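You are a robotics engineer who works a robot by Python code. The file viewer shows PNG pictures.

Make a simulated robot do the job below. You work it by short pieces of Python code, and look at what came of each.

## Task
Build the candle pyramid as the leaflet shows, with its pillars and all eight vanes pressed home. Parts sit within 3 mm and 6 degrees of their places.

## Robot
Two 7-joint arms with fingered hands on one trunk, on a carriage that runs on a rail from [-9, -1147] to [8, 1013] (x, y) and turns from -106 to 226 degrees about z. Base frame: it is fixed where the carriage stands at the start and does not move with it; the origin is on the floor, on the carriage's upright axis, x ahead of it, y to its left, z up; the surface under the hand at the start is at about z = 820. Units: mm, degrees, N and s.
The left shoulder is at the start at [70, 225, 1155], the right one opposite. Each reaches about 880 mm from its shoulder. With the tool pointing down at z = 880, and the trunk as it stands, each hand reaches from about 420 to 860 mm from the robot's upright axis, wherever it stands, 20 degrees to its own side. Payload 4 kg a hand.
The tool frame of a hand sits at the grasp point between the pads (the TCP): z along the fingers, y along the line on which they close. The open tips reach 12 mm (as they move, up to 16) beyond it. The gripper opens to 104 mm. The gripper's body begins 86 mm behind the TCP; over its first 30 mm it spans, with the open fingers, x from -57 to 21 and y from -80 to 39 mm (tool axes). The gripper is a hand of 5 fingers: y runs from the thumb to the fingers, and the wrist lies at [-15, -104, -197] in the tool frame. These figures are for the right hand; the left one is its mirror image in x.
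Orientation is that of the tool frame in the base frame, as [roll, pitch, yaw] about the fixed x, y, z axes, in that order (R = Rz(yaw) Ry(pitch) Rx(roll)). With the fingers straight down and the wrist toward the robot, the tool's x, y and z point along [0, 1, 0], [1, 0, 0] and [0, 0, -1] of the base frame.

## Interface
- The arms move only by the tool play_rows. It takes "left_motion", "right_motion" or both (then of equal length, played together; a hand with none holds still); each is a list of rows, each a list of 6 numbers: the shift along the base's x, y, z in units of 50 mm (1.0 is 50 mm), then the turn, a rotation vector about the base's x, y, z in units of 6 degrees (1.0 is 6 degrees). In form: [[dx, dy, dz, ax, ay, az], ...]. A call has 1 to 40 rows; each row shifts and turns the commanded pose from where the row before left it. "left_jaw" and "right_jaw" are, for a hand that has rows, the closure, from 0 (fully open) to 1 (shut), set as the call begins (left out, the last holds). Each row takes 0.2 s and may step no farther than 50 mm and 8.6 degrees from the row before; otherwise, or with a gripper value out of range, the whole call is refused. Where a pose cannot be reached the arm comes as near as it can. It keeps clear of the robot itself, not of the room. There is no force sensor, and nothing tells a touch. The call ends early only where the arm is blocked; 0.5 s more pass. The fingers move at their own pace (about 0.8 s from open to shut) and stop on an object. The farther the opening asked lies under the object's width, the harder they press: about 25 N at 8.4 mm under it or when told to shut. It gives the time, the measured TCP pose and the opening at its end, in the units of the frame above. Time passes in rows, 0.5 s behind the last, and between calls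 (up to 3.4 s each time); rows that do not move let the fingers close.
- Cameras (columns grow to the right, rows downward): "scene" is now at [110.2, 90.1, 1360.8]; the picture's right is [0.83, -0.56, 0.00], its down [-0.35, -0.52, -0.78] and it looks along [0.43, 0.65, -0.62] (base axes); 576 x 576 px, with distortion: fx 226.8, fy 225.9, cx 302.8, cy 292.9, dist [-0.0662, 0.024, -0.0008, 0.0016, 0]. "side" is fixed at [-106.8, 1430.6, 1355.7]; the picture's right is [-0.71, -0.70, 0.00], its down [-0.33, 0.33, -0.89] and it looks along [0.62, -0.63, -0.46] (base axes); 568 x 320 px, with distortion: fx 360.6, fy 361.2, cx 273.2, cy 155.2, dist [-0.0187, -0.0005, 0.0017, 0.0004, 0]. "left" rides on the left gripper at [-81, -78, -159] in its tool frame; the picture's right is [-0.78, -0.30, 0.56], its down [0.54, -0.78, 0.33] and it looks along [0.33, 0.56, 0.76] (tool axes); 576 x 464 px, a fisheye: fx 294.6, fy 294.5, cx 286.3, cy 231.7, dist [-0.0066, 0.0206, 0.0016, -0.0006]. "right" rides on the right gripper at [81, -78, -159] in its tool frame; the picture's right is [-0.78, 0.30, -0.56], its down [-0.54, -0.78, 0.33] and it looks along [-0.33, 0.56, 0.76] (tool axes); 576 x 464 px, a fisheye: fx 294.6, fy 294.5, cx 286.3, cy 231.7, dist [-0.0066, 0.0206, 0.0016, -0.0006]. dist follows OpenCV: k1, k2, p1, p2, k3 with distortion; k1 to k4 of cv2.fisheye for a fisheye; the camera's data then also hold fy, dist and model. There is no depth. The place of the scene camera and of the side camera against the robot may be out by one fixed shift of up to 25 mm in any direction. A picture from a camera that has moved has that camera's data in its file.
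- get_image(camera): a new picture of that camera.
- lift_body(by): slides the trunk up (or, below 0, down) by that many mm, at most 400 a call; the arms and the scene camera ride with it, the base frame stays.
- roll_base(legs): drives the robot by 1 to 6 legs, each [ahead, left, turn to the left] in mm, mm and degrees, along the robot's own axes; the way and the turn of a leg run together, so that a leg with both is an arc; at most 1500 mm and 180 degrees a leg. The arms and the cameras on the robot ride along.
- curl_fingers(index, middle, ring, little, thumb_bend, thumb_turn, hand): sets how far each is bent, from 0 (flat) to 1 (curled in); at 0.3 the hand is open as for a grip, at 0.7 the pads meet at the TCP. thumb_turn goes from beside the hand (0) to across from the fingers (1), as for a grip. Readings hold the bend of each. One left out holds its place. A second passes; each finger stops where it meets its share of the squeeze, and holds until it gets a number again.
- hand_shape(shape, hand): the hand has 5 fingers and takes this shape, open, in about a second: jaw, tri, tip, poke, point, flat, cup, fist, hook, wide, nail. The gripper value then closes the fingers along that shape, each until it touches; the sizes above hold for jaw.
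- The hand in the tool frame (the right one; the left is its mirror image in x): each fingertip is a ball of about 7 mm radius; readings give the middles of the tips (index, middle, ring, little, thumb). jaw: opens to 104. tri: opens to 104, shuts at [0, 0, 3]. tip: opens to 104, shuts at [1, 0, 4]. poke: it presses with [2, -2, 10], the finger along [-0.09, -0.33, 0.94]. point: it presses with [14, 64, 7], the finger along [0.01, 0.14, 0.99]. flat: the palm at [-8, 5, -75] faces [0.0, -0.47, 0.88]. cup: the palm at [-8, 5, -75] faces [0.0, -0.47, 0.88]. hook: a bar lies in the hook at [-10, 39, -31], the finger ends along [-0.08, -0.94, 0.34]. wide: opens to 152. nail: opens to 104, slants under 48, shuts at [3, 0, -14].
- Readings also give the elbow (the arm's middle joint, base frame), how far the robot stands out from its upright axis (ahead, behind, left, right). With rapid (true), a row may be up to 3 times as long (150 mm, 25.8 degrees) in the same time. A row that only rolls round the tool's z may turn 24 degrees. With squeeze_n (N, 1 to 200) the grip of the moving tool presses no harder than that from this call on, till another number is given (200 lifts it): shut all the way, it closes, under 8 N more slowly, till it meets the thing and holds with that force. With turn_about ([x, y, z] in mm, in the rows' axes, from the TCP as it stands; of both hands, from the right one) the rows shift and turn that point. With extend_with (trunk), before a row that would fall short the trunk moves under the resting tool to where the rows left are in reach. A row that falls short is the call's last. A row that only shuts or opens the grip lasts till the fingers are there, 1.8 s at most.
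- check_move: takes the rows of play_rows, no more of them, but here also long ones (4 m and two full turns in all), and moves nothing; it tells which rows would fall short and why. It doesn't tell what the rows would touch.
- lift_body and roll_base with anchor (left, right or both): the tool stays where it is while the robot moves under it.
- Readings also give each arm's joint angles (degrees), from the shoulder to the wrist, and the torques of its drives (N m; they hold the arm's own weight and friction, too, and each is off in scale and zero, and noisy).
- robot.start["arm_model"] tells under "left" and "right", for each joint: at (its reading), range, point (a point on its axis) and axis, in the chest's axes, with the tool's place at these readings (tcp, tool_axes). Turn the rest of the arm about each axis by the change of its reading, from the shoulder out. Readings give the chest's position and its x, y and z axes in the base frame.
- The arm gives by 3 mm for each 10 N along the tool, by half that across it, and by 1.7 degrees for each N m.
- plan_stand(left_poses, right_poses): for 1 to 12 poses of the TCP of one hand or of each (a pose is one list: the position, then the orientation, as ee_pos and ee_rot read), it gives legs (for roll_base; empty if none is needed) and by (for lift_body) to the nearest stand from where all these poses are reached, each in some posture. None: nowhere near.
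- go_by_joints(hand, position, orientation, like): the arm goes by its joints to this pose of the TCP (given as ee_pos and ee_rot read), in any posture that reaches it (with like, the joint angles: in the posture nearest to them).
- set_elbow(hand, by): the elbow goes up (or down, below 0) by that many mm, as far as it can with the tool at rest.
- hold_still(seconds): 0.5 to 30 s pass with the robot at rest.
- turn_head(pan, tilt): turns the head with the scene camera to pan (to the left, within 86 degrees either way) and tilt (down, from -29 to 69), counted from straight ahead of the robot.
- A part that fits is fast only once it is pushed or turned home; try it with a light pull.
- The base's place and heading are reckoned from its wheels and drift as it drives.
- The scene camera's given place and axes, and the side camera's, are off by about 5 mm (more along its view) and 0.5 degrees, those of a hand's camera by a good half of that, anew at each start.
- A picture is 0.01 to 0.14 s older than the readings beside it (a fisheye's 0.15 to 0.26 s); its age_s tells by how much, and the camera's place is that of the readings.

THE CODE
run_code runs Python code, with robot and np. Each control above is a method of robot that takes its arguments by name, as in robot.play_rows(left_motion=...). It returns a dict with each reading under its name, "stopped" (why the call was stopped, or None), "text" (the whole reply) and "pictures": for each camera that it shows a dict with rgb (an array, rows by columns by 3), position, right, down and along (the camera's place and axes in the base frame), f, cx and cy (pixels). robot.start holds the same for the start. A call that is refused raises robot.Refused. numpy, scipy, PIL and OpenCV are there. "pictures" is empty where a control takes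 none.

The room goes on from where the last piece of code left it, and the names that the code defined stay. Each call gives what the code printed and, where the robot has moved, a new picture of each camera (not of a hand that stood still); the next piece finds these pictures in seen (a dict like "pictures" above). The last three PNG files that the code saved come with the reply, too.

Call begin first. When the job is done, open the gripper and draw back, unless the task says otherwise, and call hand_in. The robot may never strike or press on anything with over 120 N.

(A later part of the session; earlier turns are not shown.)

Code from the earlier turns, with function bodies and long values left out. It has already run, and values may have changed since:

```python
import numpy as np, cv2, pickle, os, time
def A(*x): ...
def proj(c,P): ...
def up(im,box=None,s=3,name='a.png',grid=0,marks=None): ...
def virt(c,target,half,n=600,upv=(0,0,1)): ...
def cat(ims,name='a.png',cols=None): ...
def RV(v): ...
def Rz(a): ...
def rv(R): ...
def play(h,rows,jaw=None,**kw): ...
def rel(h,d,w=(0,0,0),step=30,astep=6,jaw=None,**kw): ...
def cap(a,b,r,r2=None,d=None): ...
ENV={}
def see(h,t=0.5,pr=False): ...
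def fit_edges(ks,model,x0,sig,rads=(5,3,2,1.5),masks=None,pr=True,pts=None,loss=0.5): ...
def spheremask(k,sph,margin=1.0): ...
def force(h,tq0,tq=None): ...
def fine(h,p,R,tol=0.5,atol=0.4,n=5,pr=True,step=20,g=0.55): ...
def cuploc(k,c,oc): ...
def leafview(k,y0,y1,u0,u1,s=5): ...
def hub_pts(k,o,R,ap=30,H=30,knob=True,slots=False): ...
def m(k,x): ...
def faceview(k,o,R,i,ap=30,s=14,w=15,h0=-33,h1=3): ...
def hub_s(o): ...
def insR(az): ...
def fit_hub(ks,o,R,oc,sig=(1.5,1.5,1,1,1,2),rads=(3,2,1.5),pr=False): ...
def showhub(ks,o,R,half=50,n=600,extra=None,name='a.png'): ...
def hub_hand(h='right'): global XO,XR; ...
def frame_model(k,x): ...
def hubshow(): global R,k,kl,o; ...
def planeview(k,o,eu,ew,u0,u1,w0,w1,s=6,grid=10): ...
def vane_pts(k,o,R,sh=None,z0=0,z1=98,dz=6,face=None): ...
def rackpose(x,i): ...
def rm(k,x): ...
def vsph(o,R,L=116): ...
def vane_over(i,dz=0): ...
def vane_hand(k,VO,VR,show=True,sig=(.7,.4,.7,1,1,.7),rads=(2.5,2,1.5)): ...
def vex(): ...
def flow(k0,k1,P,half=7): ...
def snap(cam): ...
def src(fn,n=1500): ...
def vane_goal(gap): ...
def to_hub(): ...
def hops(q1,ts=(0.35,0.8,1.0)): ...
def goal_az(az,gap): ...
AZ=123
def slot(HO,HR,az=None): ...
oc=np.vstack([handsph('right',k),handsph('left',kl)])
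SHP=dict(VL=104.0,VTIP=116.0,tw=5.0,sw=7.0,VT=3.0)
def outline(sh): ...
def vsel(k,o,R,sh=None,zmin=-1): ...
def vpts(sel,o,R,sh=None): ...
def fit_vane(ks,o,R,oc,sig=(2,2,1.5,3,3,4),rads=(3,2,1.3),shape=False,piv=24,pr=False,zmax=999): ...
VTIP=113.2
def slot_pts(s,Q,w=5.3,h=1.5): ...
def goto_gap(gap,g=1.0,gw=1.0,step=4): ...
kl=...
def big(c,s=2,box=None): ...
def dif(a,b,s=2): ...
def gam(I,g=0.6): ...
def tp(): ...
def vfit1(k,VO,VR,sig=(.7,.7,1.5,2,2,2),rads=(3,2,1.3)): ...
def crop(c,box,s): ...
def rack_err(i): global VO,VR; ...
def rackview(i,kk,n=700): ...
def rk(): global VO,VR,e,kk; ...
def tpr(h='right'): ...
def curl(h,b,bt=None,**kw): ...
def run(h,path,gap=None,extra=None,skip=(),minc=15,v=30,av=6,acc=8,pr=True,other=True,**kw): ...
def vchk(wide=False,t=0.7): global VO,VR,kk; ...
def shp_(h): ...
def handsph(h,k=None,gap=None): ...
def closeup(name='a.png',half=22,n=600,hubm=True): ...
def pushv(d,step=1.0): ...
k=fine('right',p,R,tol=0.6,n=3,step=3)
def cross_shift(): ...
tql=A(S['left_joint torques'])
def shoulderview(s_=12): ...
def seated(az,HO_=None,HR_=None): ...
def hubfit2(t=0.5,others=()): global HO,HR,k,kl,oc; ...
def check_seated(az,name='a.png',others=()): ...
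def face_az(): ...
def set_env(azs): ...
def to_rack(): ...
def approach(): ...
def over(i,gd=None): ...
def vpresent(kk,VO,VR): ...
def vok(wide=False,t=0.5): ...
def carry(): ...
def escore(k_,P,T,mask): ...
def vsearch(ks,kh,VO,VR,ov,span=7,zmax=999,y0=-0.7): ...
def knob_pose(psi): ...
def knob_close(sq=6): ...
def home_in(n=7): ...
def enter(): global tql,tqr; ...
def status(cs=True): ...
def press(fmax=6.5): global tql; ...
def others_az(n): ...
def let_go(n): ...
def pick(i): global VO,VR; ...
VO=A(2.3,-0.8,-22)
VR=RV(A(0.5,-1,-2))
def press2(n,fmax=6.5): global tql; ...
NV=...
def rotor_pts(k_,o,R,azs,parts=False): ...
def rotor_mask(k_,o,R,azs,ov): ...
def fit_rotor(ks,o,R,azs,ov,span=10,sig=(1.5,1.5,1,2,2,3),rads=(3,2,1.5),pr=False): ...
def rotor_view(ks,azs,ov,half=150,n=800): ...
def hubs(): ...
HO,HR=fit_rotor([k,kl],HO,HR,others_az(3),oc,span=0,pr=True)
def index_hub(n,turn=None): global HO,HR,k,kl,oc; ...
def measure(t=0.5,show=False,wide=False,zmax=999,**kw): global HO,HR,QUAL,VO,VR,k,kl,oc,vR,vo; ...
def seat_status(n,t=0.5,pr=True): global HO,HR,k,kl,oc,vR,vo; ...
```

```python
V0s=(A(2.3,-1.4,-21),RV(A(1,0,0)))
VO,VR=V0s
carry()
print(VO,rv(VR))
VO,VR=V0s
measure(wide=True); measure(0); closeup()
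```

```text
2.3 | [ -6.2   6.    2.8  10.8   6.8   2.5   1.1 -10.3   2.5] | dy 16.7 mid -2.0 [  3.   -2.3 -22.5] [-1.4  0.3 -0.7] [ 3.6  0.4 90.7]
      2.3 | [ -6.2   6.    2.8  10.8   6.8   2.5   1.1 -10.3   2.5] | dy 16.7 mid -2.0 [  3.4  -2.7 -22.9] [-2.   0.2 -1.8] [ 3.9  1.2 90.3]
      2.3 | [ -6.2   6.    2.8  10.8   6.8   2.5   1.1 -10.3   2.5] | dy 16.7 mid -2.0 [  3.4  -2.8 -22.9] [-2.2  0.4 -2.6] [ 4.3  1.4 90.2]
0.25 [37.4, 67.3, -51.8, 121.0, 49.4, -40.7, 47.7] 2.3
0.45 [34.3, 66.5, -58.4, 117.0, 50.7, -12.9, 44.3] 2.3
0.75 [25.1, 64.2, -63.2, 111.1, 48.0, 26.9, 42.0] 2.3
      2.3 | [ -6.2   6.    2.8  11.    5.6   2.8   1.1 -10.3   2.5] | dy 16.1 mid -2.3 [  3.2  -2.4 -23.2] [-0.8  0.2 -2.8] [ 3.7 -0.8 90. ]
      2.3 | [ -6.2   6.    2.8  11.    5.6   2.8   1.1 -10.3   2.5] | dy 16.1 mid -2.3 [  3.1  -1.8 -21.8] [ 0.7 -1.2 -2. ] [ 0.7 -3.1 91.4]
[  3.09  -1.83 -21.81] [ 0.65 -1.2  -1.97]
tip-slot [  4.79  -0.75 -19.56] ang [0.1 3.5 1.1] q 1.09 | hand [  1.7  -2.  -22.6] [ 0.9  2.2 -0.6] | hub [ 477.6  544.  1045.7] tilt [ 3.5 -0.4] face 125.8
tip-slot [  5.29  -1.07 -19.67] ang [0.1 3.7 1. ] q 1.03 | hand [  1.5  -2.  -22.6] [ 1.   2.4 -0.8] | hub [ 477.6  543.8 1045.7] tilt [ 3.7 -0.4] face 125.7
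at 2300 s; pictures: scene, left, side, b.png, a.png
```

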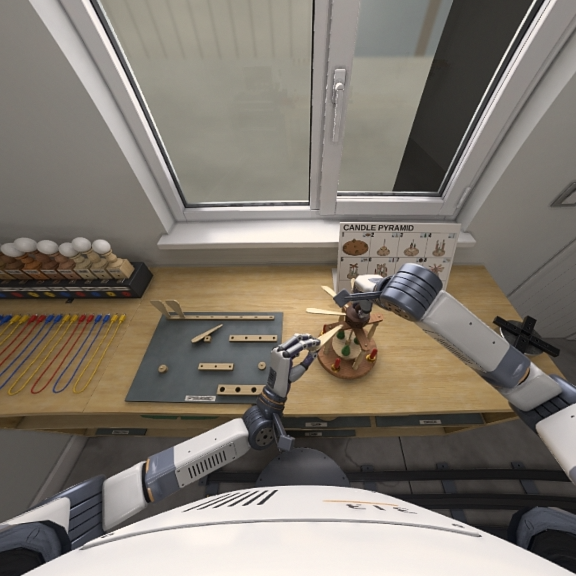

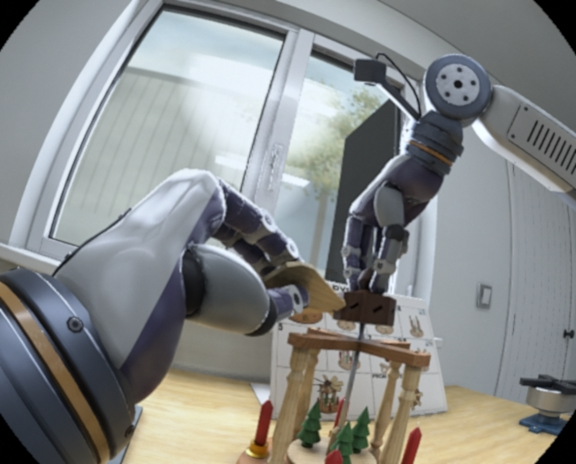

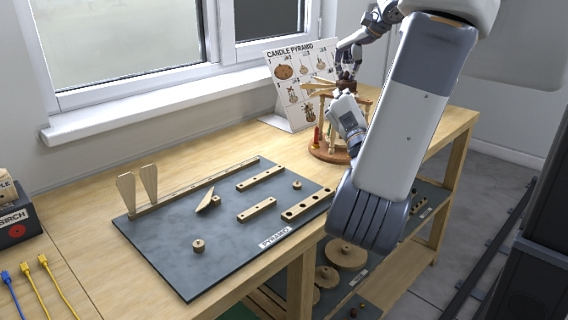

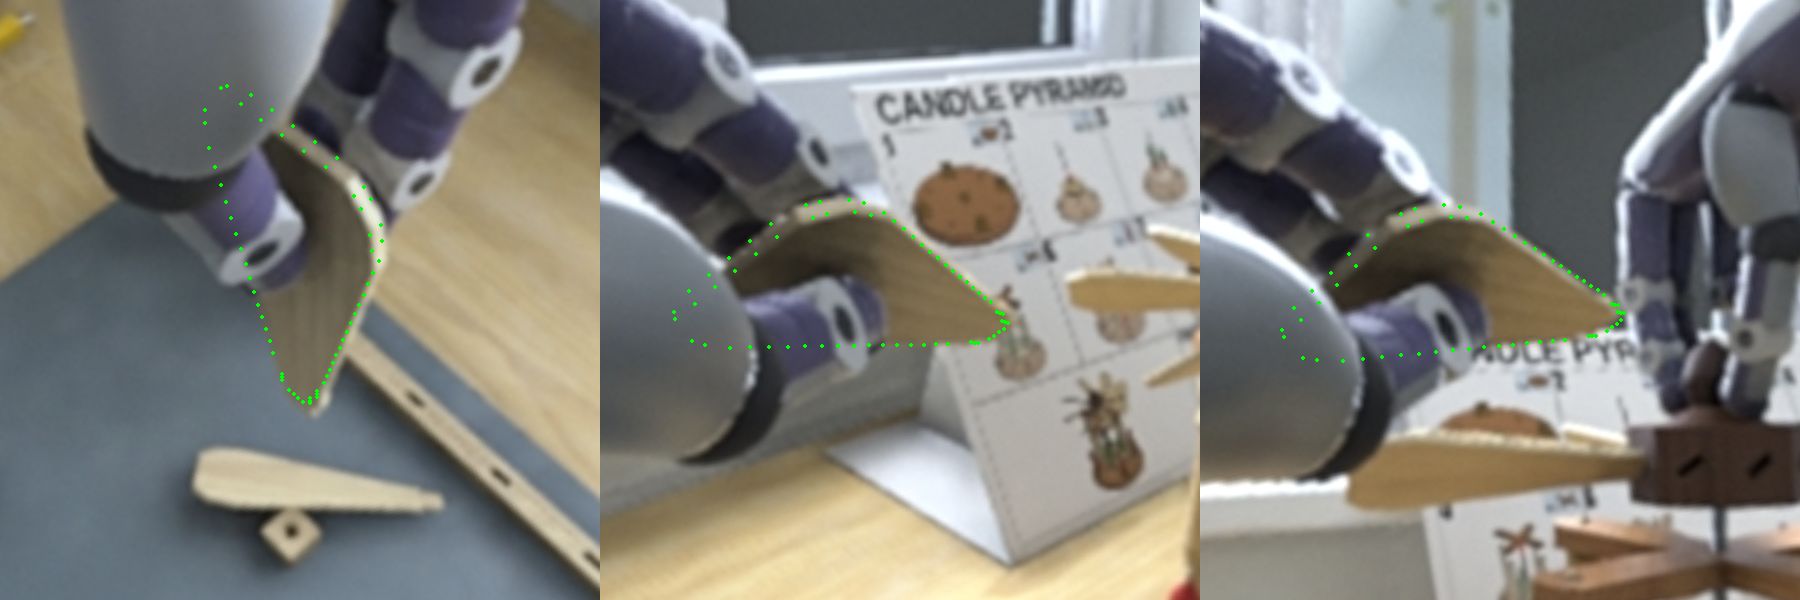

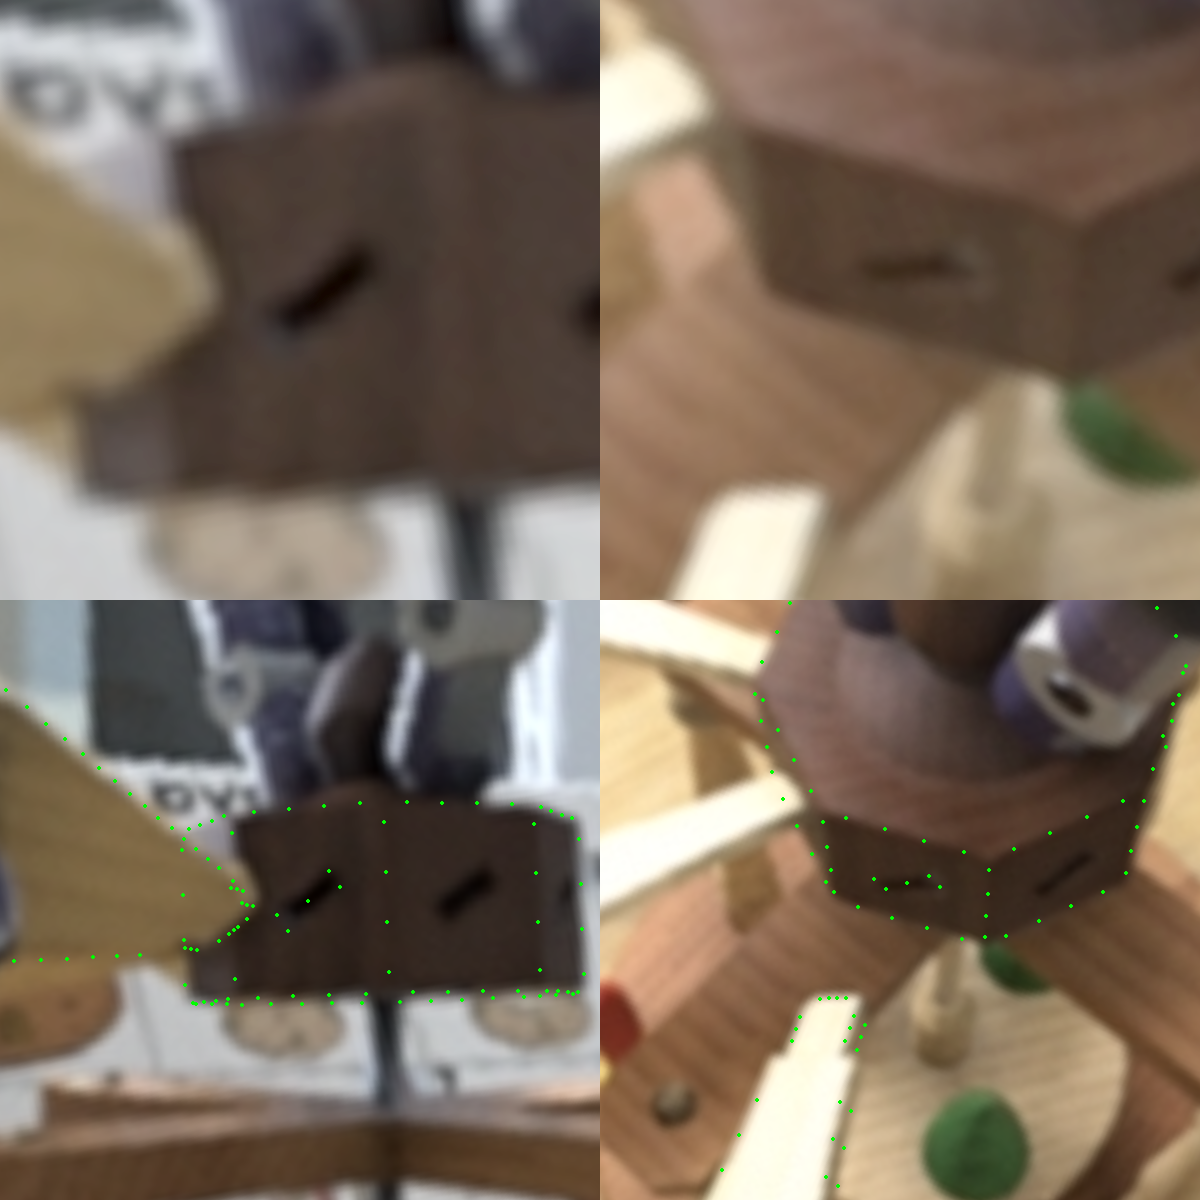

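```python
goto_gap(12); measure(); goto_gap(6,0.8,0.5); measure()
print(home_in()); closeup(); print(tp())
```

```text
tip-slot [  0.11   1.45 -12.33] ang [-0.4 -0.3 -0.5] q 1.04 | hand [  0.9  -1.7 -21.8] [ 0.9  2.4 -1. ] | hub [ 477.6  543.9 1045.7] tilt [ 3.6 -0.5] face 125.8
tip-slot [-0.34  0.61 -5.42] ang [-0.2  0.1 -0.5] q 1.09 | hand [  1.   -1.4 -21.9] [ 0.9  2.5 -1.4] | hub [ 477.4  543.8 1045.9] tilt [ 3.7 -0.5] face 125.8
tip-slot [ 0.09  0.02 -4.21] ang [-0.3  0.  -0.4] q 1.04 | hand [  0.9  -1.4 -22.1] [ 0.9  2.5 -1.4] | hub [ 477.5  543.8 1045.7] tilt [ 3.7 -0.5] face 125.7
tip-slot [-0.05  0.06 -4.36] ang [-0.3  0.1 -0.3] q 1.06 | hand [  0.9  -1.5 -22. ] [ 0.8  2.4 -1.2] | hub [ 477.6  543.8 1045.6] tilt [ 3.6 -0.4] face 125.7
tip-slot [-0.27  0.33 -3.4 ] ang [-0.2 -0.1  0. ] q 1.08 | hand [  1.   -1.6 -21.6] [ 0.9  2.3 -0.9] | hub [ 477.6  543.8 1045.7] tilt [ 3.7 -0.4] face 125.7
True
  2.3 | [ -6.2   6.    2.8  11.    5.6   2.8   1.1 -10.3   2.5] | dy 16.1 mid -2.3
at 2305 s; pictures: scene, left, side, a.png
```

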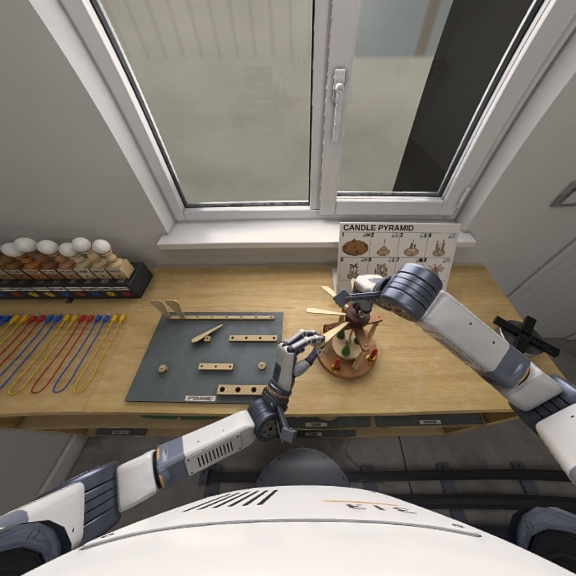

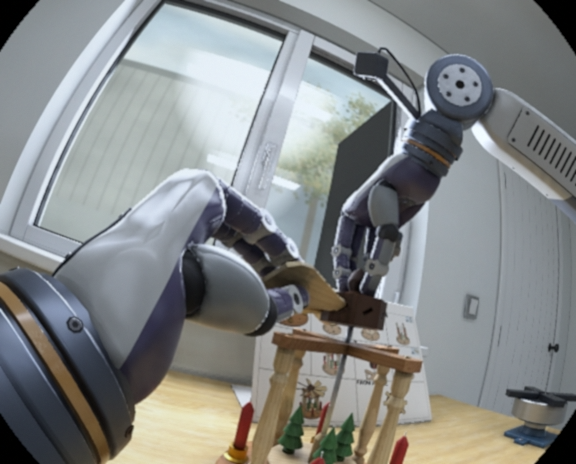

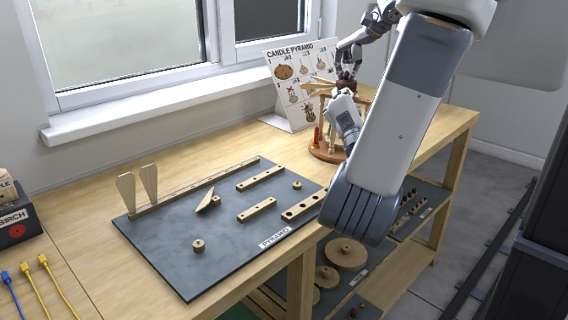

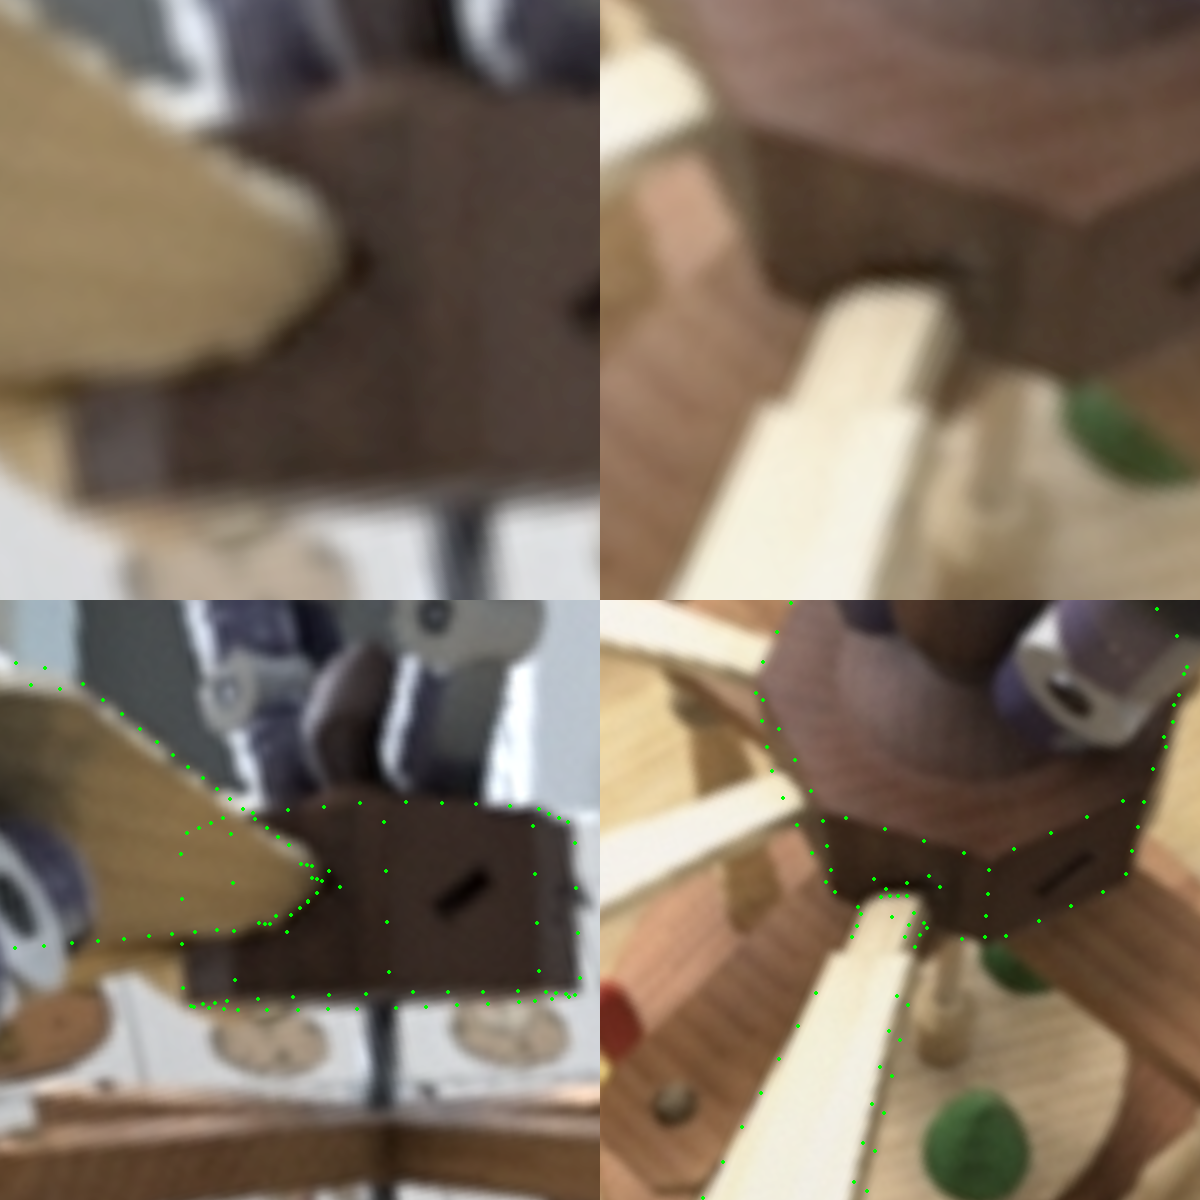

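```python
def slide_in():
    e,w,dz=enter(); print(dz)
    I=[shoulderview()]
    if e[2]>1.5 and dz>-2:
        pushv(8.6-e[2],1.5); e,w,f=status(False); I.append(shoulderview())
    cat(I,'b.png'); closeup(); return e
s,Q=slot(HO,HR); rel('left',-Q[:,1]*0.4-Q[:,0]*0.2); measure()
e=slide_in()
```

```text
tip-slot [-0.22  0.3  -3.36] ang [-0.2 -0.1 -0.1] q 1.11 | hand [  1.   -1.6 -21.5] [ 0.8  2.3 -1. ] | hub [ 477.6  543.8 1045.8] tilt [ 3.7 -0.4] face 125.7
tip-slot [ 0.07 -1.43  0.77] ang [ 0.3 -0.  -1. ] q 1.06 | hand [  1.2  -1.4 -23.4] [ 1.3  2.4 -2. ] | hub [ 477.8  543.7 1045.8] tilt [ 3.6 -0.4] face 125.8
-1.950535371728268
at 2308 s; pictures: scene, left, side, b.png, a.png
```

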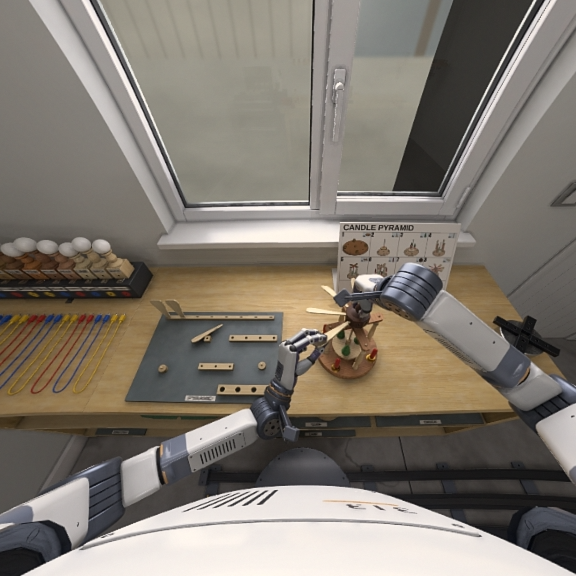

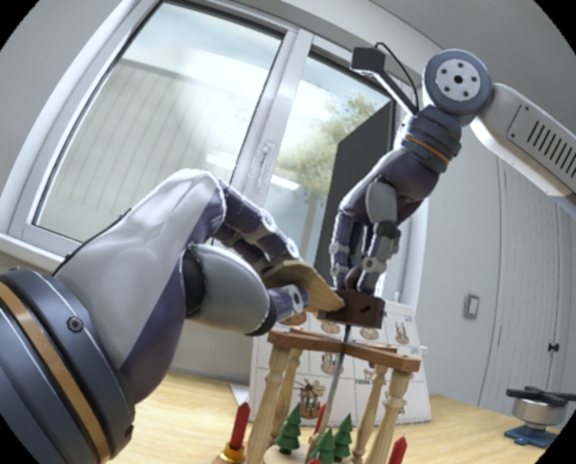

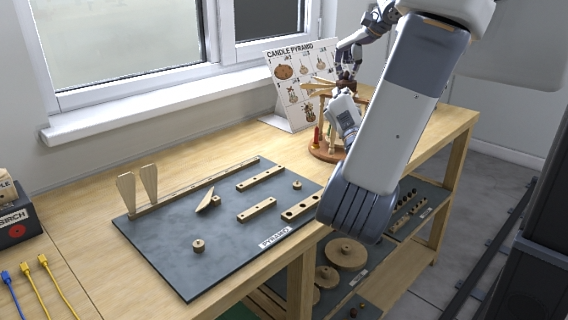

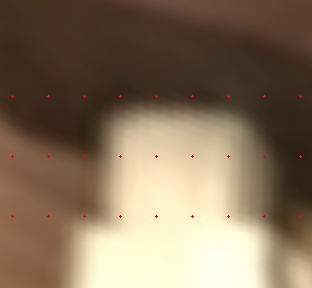

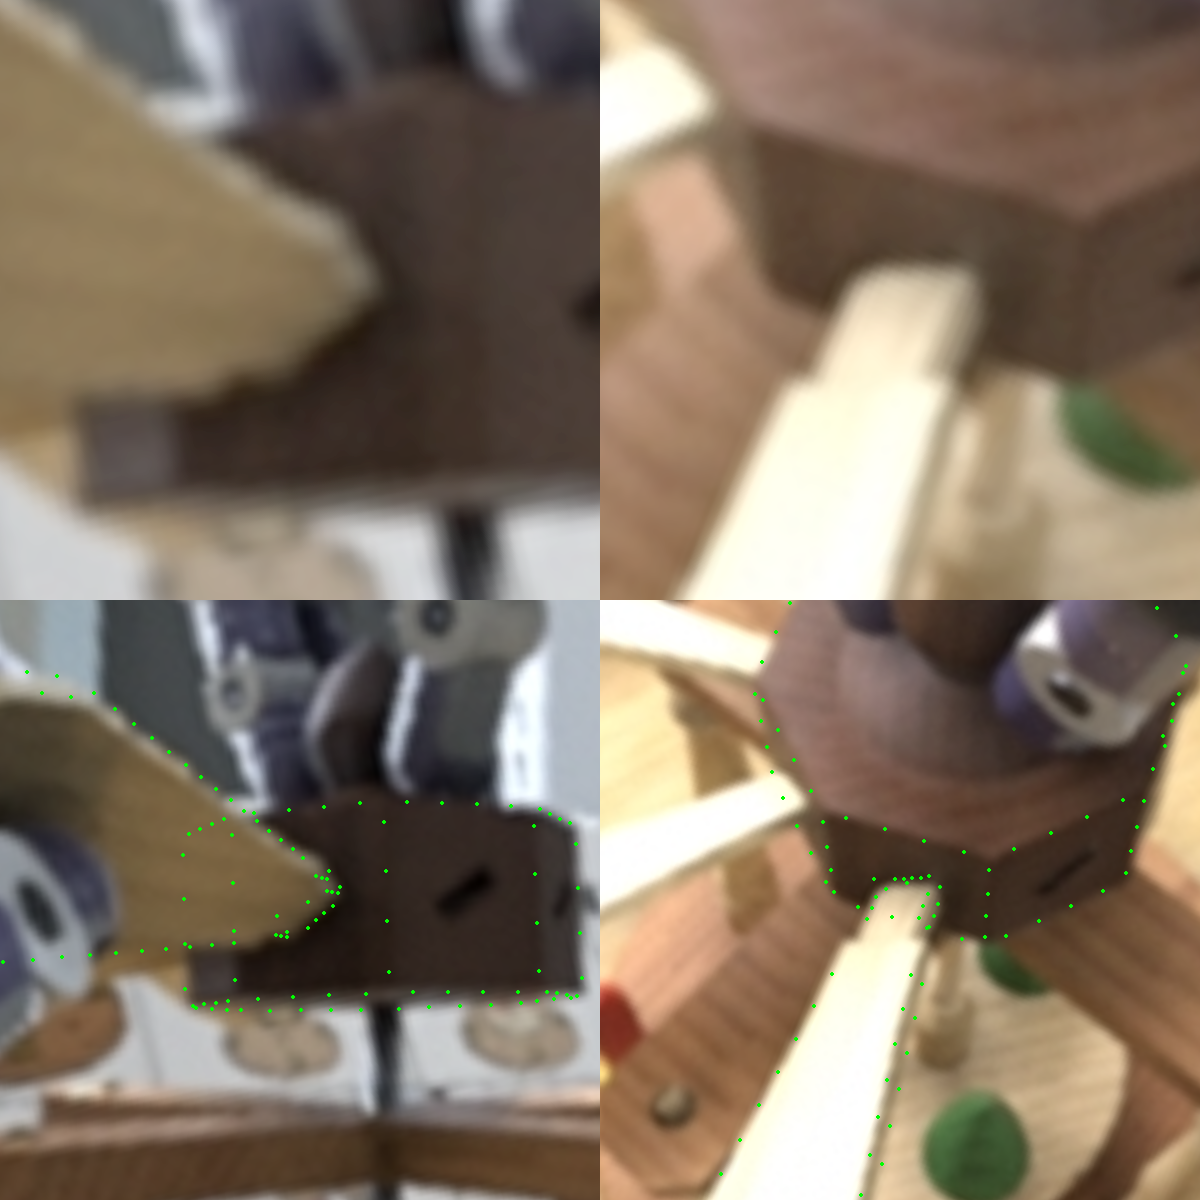

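```python
pushv(-5,1.5); measure(); print(tp())
print(home_in()); closeup()
```

```text
tip-slot [ 0.84 -0.07 -4.07] ang [-0.3  0.3 -1.1] q 1.05 | hand [  1.1  -1.4 -24. ] [ 0.8  2.7 -2.1] | hub [ 477.5  543.8 1045.8] tilt [ 3.8 -0.5] face 125.7
  1.6 | [ -6.2   6.    2.8  11.    5.6   2.8   1.1 -10.3   2.5] | dy 16.1 mid -2.3
tip-slot [ 0.51 -1.32 -3.16] ang [-0.2  0.4 -1. ] q 1.06 | hand [  1.   -1.5 -23.8] [ 0.9  2.7 -2.1] | hub [ 477.6  543.9 1045.8] tilt [ 3.8 -0.3] face 125.7
tip-slot [-0.27 -0.23 -2.16] ang [-0.3  0.2 -0.9] q 1.12 | hand [  0.8  -1.9 -24.5] [ 0.8  2.7 -1.9] | hub [ 477.7  543.8 1045.6] tilt [ 3.6 -0.5] face 125.8
True
at 2312 s; pictures: scene, side, a.png
```

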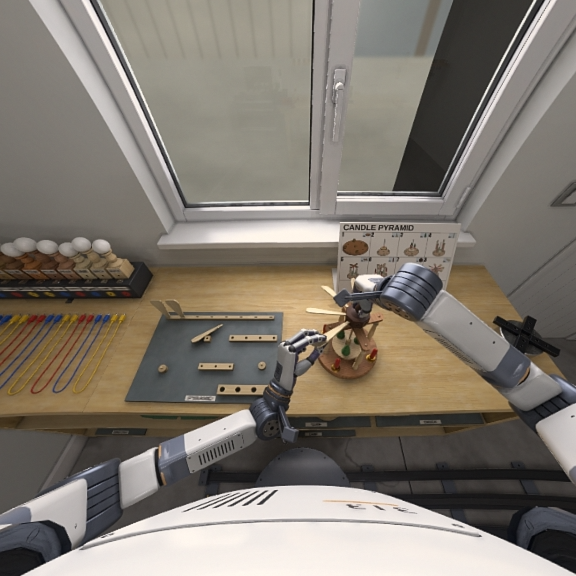

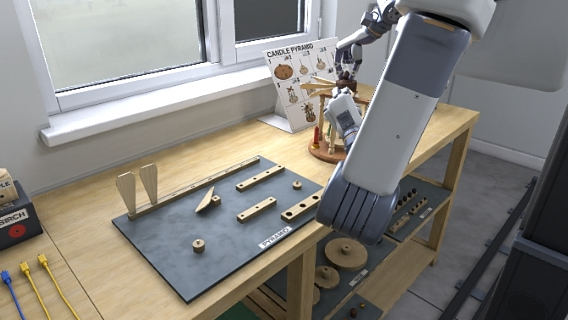

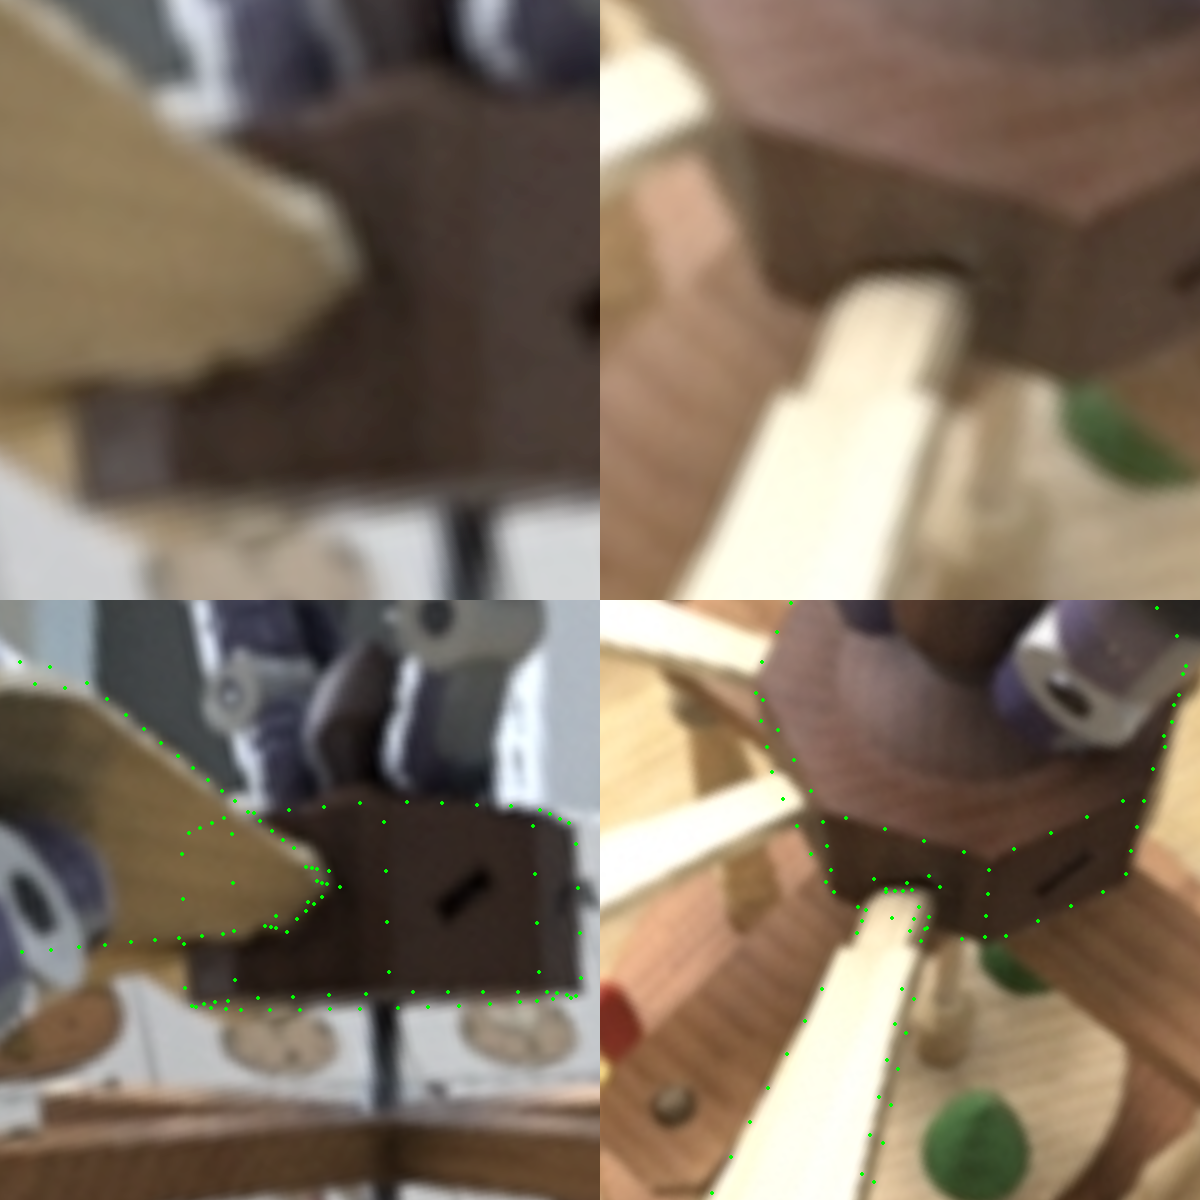

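```python
e=slide_in()
```

```text
tip-slot [ 0.83 -0.59  1.76] ang [ 0.6 -0.1 -2.5] q 1.06 | hand [  1.9  -0.4 -25.3] [ 1.6  2.4 -3.3] | hub [ 477.6  543.8 1045.8] tilt [ 3.6 -0.5] face 125.8
-0.8062341711271159
tip-slot [-0.38  0.41  6.61] ang [ 0.  -0.6 -2. ] q 1.06 | hand [  1.8  -0.2 -26.9] [ 1.1  1.9 -2.9] | hub [ 477.6  543.8 1045.8] tilt [ 3.7 -0.5] face 125.8
      FL [-0.   0.  -0.4] cross  dy 14.0
at 2315 s; pictures: scene, left, side, b.png, a.png
```

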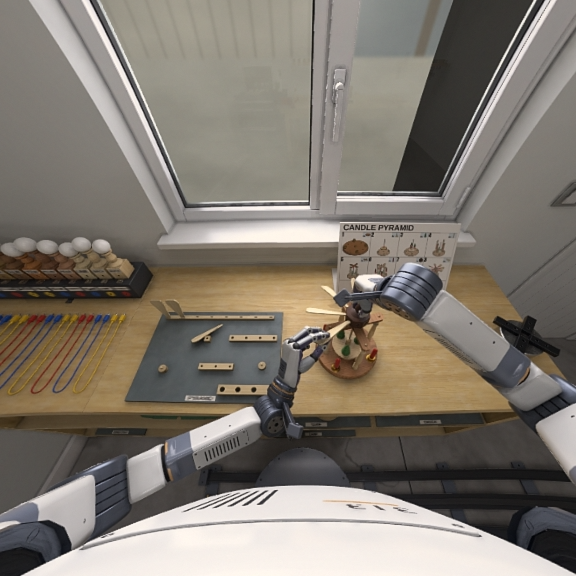

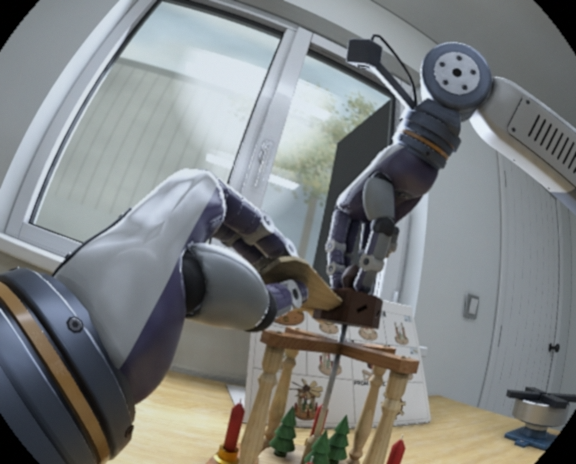

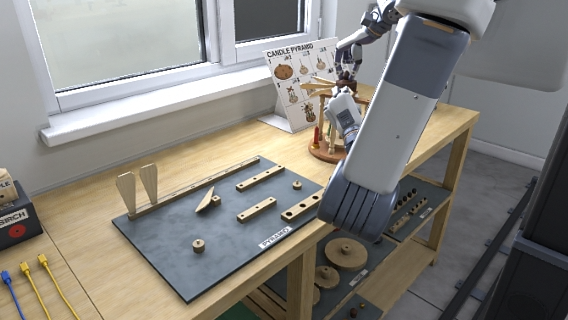

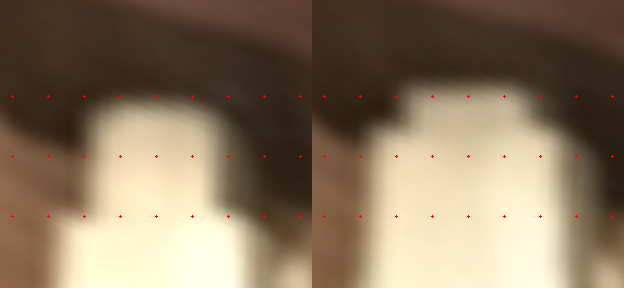

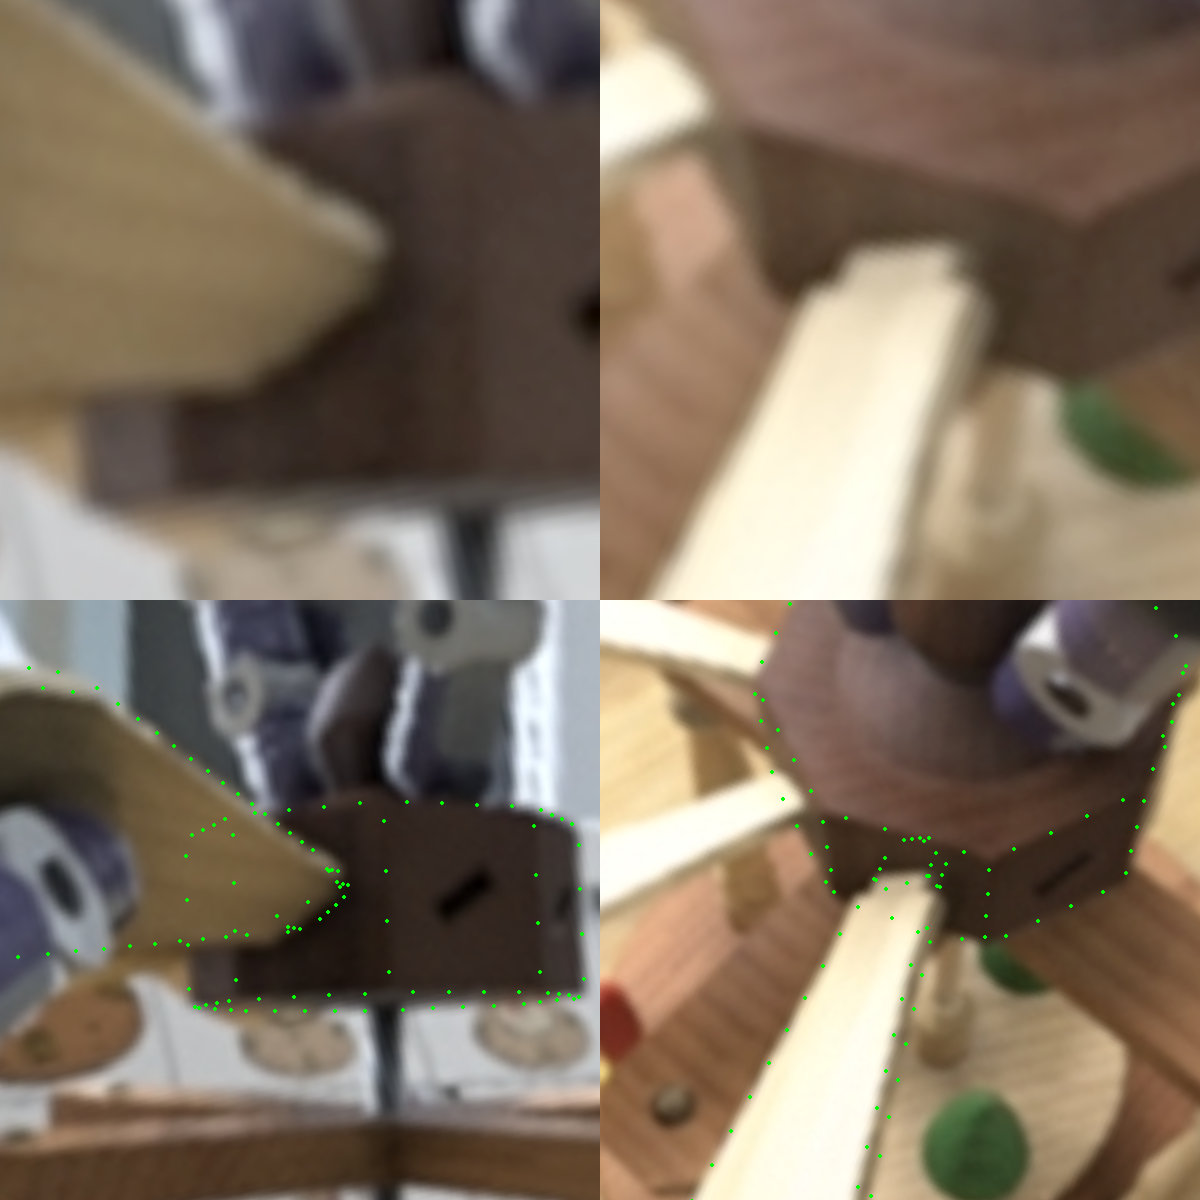

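```python
pushv(2,1); e,w,f=status(False)
print(press2(NV))
```

```text
tip-slot [-0.47  0.73  9.09] ang [-0.2 -0.5 -2.2] q 1.06 | hand [  1.7  -0.3 -27.2] [ 0.9  2.  -3.3] | hub [ 477.5  543.8 1046. ] tilt [ 3.8 -0.5] face 125.8
      FL [-0.3  0.6  1. ] cross  dy 14.0
shoulder [ 0.   0.3 -1.5] ang [ 0.3 -0.3  0.1] in hand z -27.3 F 0.2 | hub [ 479.6  544.2 1046.1] tilt [3.5 0.4] face 129.6
shoulder [0.2 0.2 0.1] ang [0.6 0.2 1.2] in hand z -25.9 F 1.4 | hub [ 480.1  543.7 1045.7] tilt [3.4 0.7] face 130.0
shoulder [-0.2  0.4 -0.4] ang [ 0.6 -0.4  2. ] in hand z -28.6 F 1.0 | hub [ 478.5  542.8 1045.6] tilt [3.  0.5] face 127.1
shoulder [0.1 0.7 0.4] ang [ 0.5  0.3 -0.8] in hand z -28.9 F 1.9 | hub [ 479.3  542.5 1046.1] tilt [3.1 0.9] face 126.5
shoulder [-0.3  0.1  0.3] ang [0.2 0.2 0.7] in hand z -28.9 F 2.7 | hub [ 480.3  541.9 1045.7] tilt [3.5 0.1] face 125.8
shoulder [-0.1  0.2  0.7] ang [0.1 0.1 0.3] in hand z -28.6 F 4.4 | hub [ 480.6  541.7 1045.9] tilt [3.6 0. ] face 125.8
shoulder [-0.3  0.2  0.2] ang [0. 0. 1.] in hand z -32.0 F 1.7 | hub [ 480.2  540.9 1045.7] tilt [ 3.8 -0.5] face 125.2
shoulder [-0.4  0.2  0.2] ang [0.1 0.1 0.9] in hand z -33.2 F 2.5 | hub [ 478.9  540.5 1045.7] tilt [ 3.3 -0.4] face 124.4
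unload
shoulder [-0.3  0.   0.3] ang [0.5 0.4 1. ] in hand z -25.7 F -1.4 | hub [ 478.3  540.6 1045.9] tilt [ 3.5 -1.1] face 124.3
shoulder [-0.2  0.2  0.9] ang [0.  0.1 0.5] in hand z -25.5 F -2.0 | hub [ 478.3  540.6 1045.6] tilt [ 3.5 -1.3] face 124.1
shoulder [-0.1  0.1  0.7] ang [0.3 0.2 0.4] in hand z -23.4 F -1.5 | hub [ 478.2  540.6 1045.9] tilt [ 3.7 -1.3] face 124.3
shoulder [-0.2  0.2  0.9] ang [0.1 0.  0.4] in hand z -22.2 F -1.4 | hub [ 478.   540.5 1045.9] tilt [ 3.7 -1.4] face 124.5
max push 4.4, pull -1.4, off 0.9   0.2 | [-6.2  4.6  2.9  9.7  4.7  1.7  1.3 -3.6  1.7] | dy 8.2 mid 0.5
True
at 2336 s; pictures: scene, right, side, b.png
```

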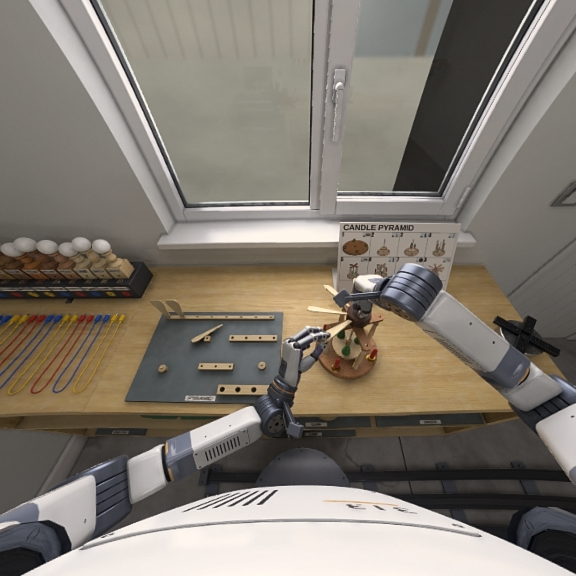

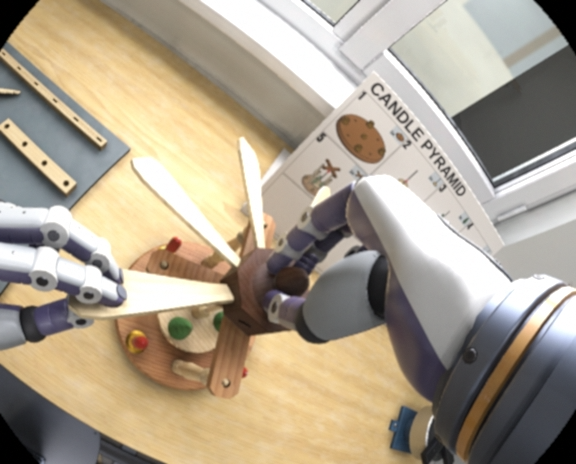

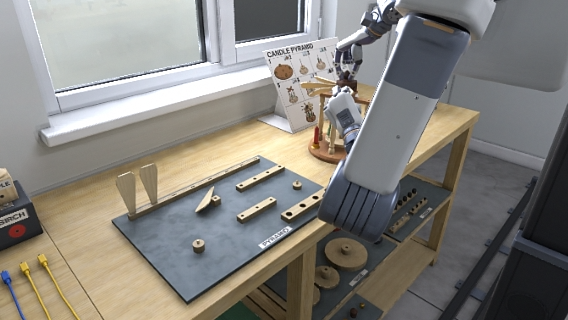

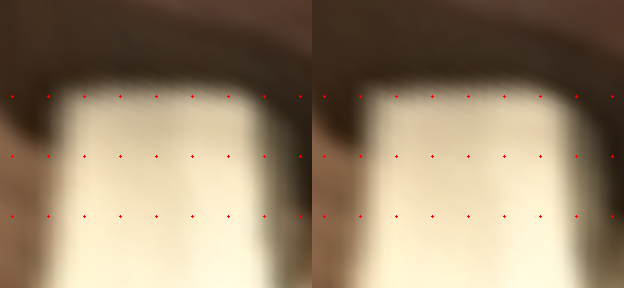

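```python
r,I=let_go(NV); cat(I,'b.png'); print(tp(),tpr(),cross_shift())
HO,HR=fit_rotor([k,kl],HO,HR,others_az(NV)+[AZ],oc,span=2,pr=True); print(hubs())
cat(rotor_view([kl,k],others_az(NV)+[AZ],oc),'a.png')
```

```text
shoulder [-0.3  0.2  0. ] ang [ 0.1 -0.1  0.9] in hand z 22.9 F -3.0 | hub [ 478.3  540.2 1045.8] tilt [ 3.6 -1.4] face 124.9
 16.4 | [ -5.7  14.6   4.2  10.8  14.5   4.2   1.4 -14.7   3.2] | dy 29.2 mid -0.1  10.9 | [  7.1  12.1   3.8 -11.1  15.5   2.3   0.  -13.7   3.3] | dy 27.5 mid 0.1[0.66, 0.63, 0.95, 0.96, 0.65, 1.0]fingers [-2.2   0.75 -0.56]
fit [-0.12  0.01  0.06  0.09  0.01 -0.04] sd [0.1  0.07 0.11 0.09 0.07 0.05] n 330 med 0.32
hub [ 478.1  540.2 1045.8] tilt [ 3.6 -1.5] face 124.9
at 2340 s; pictures: scene, left, side, b.png, a.png
```

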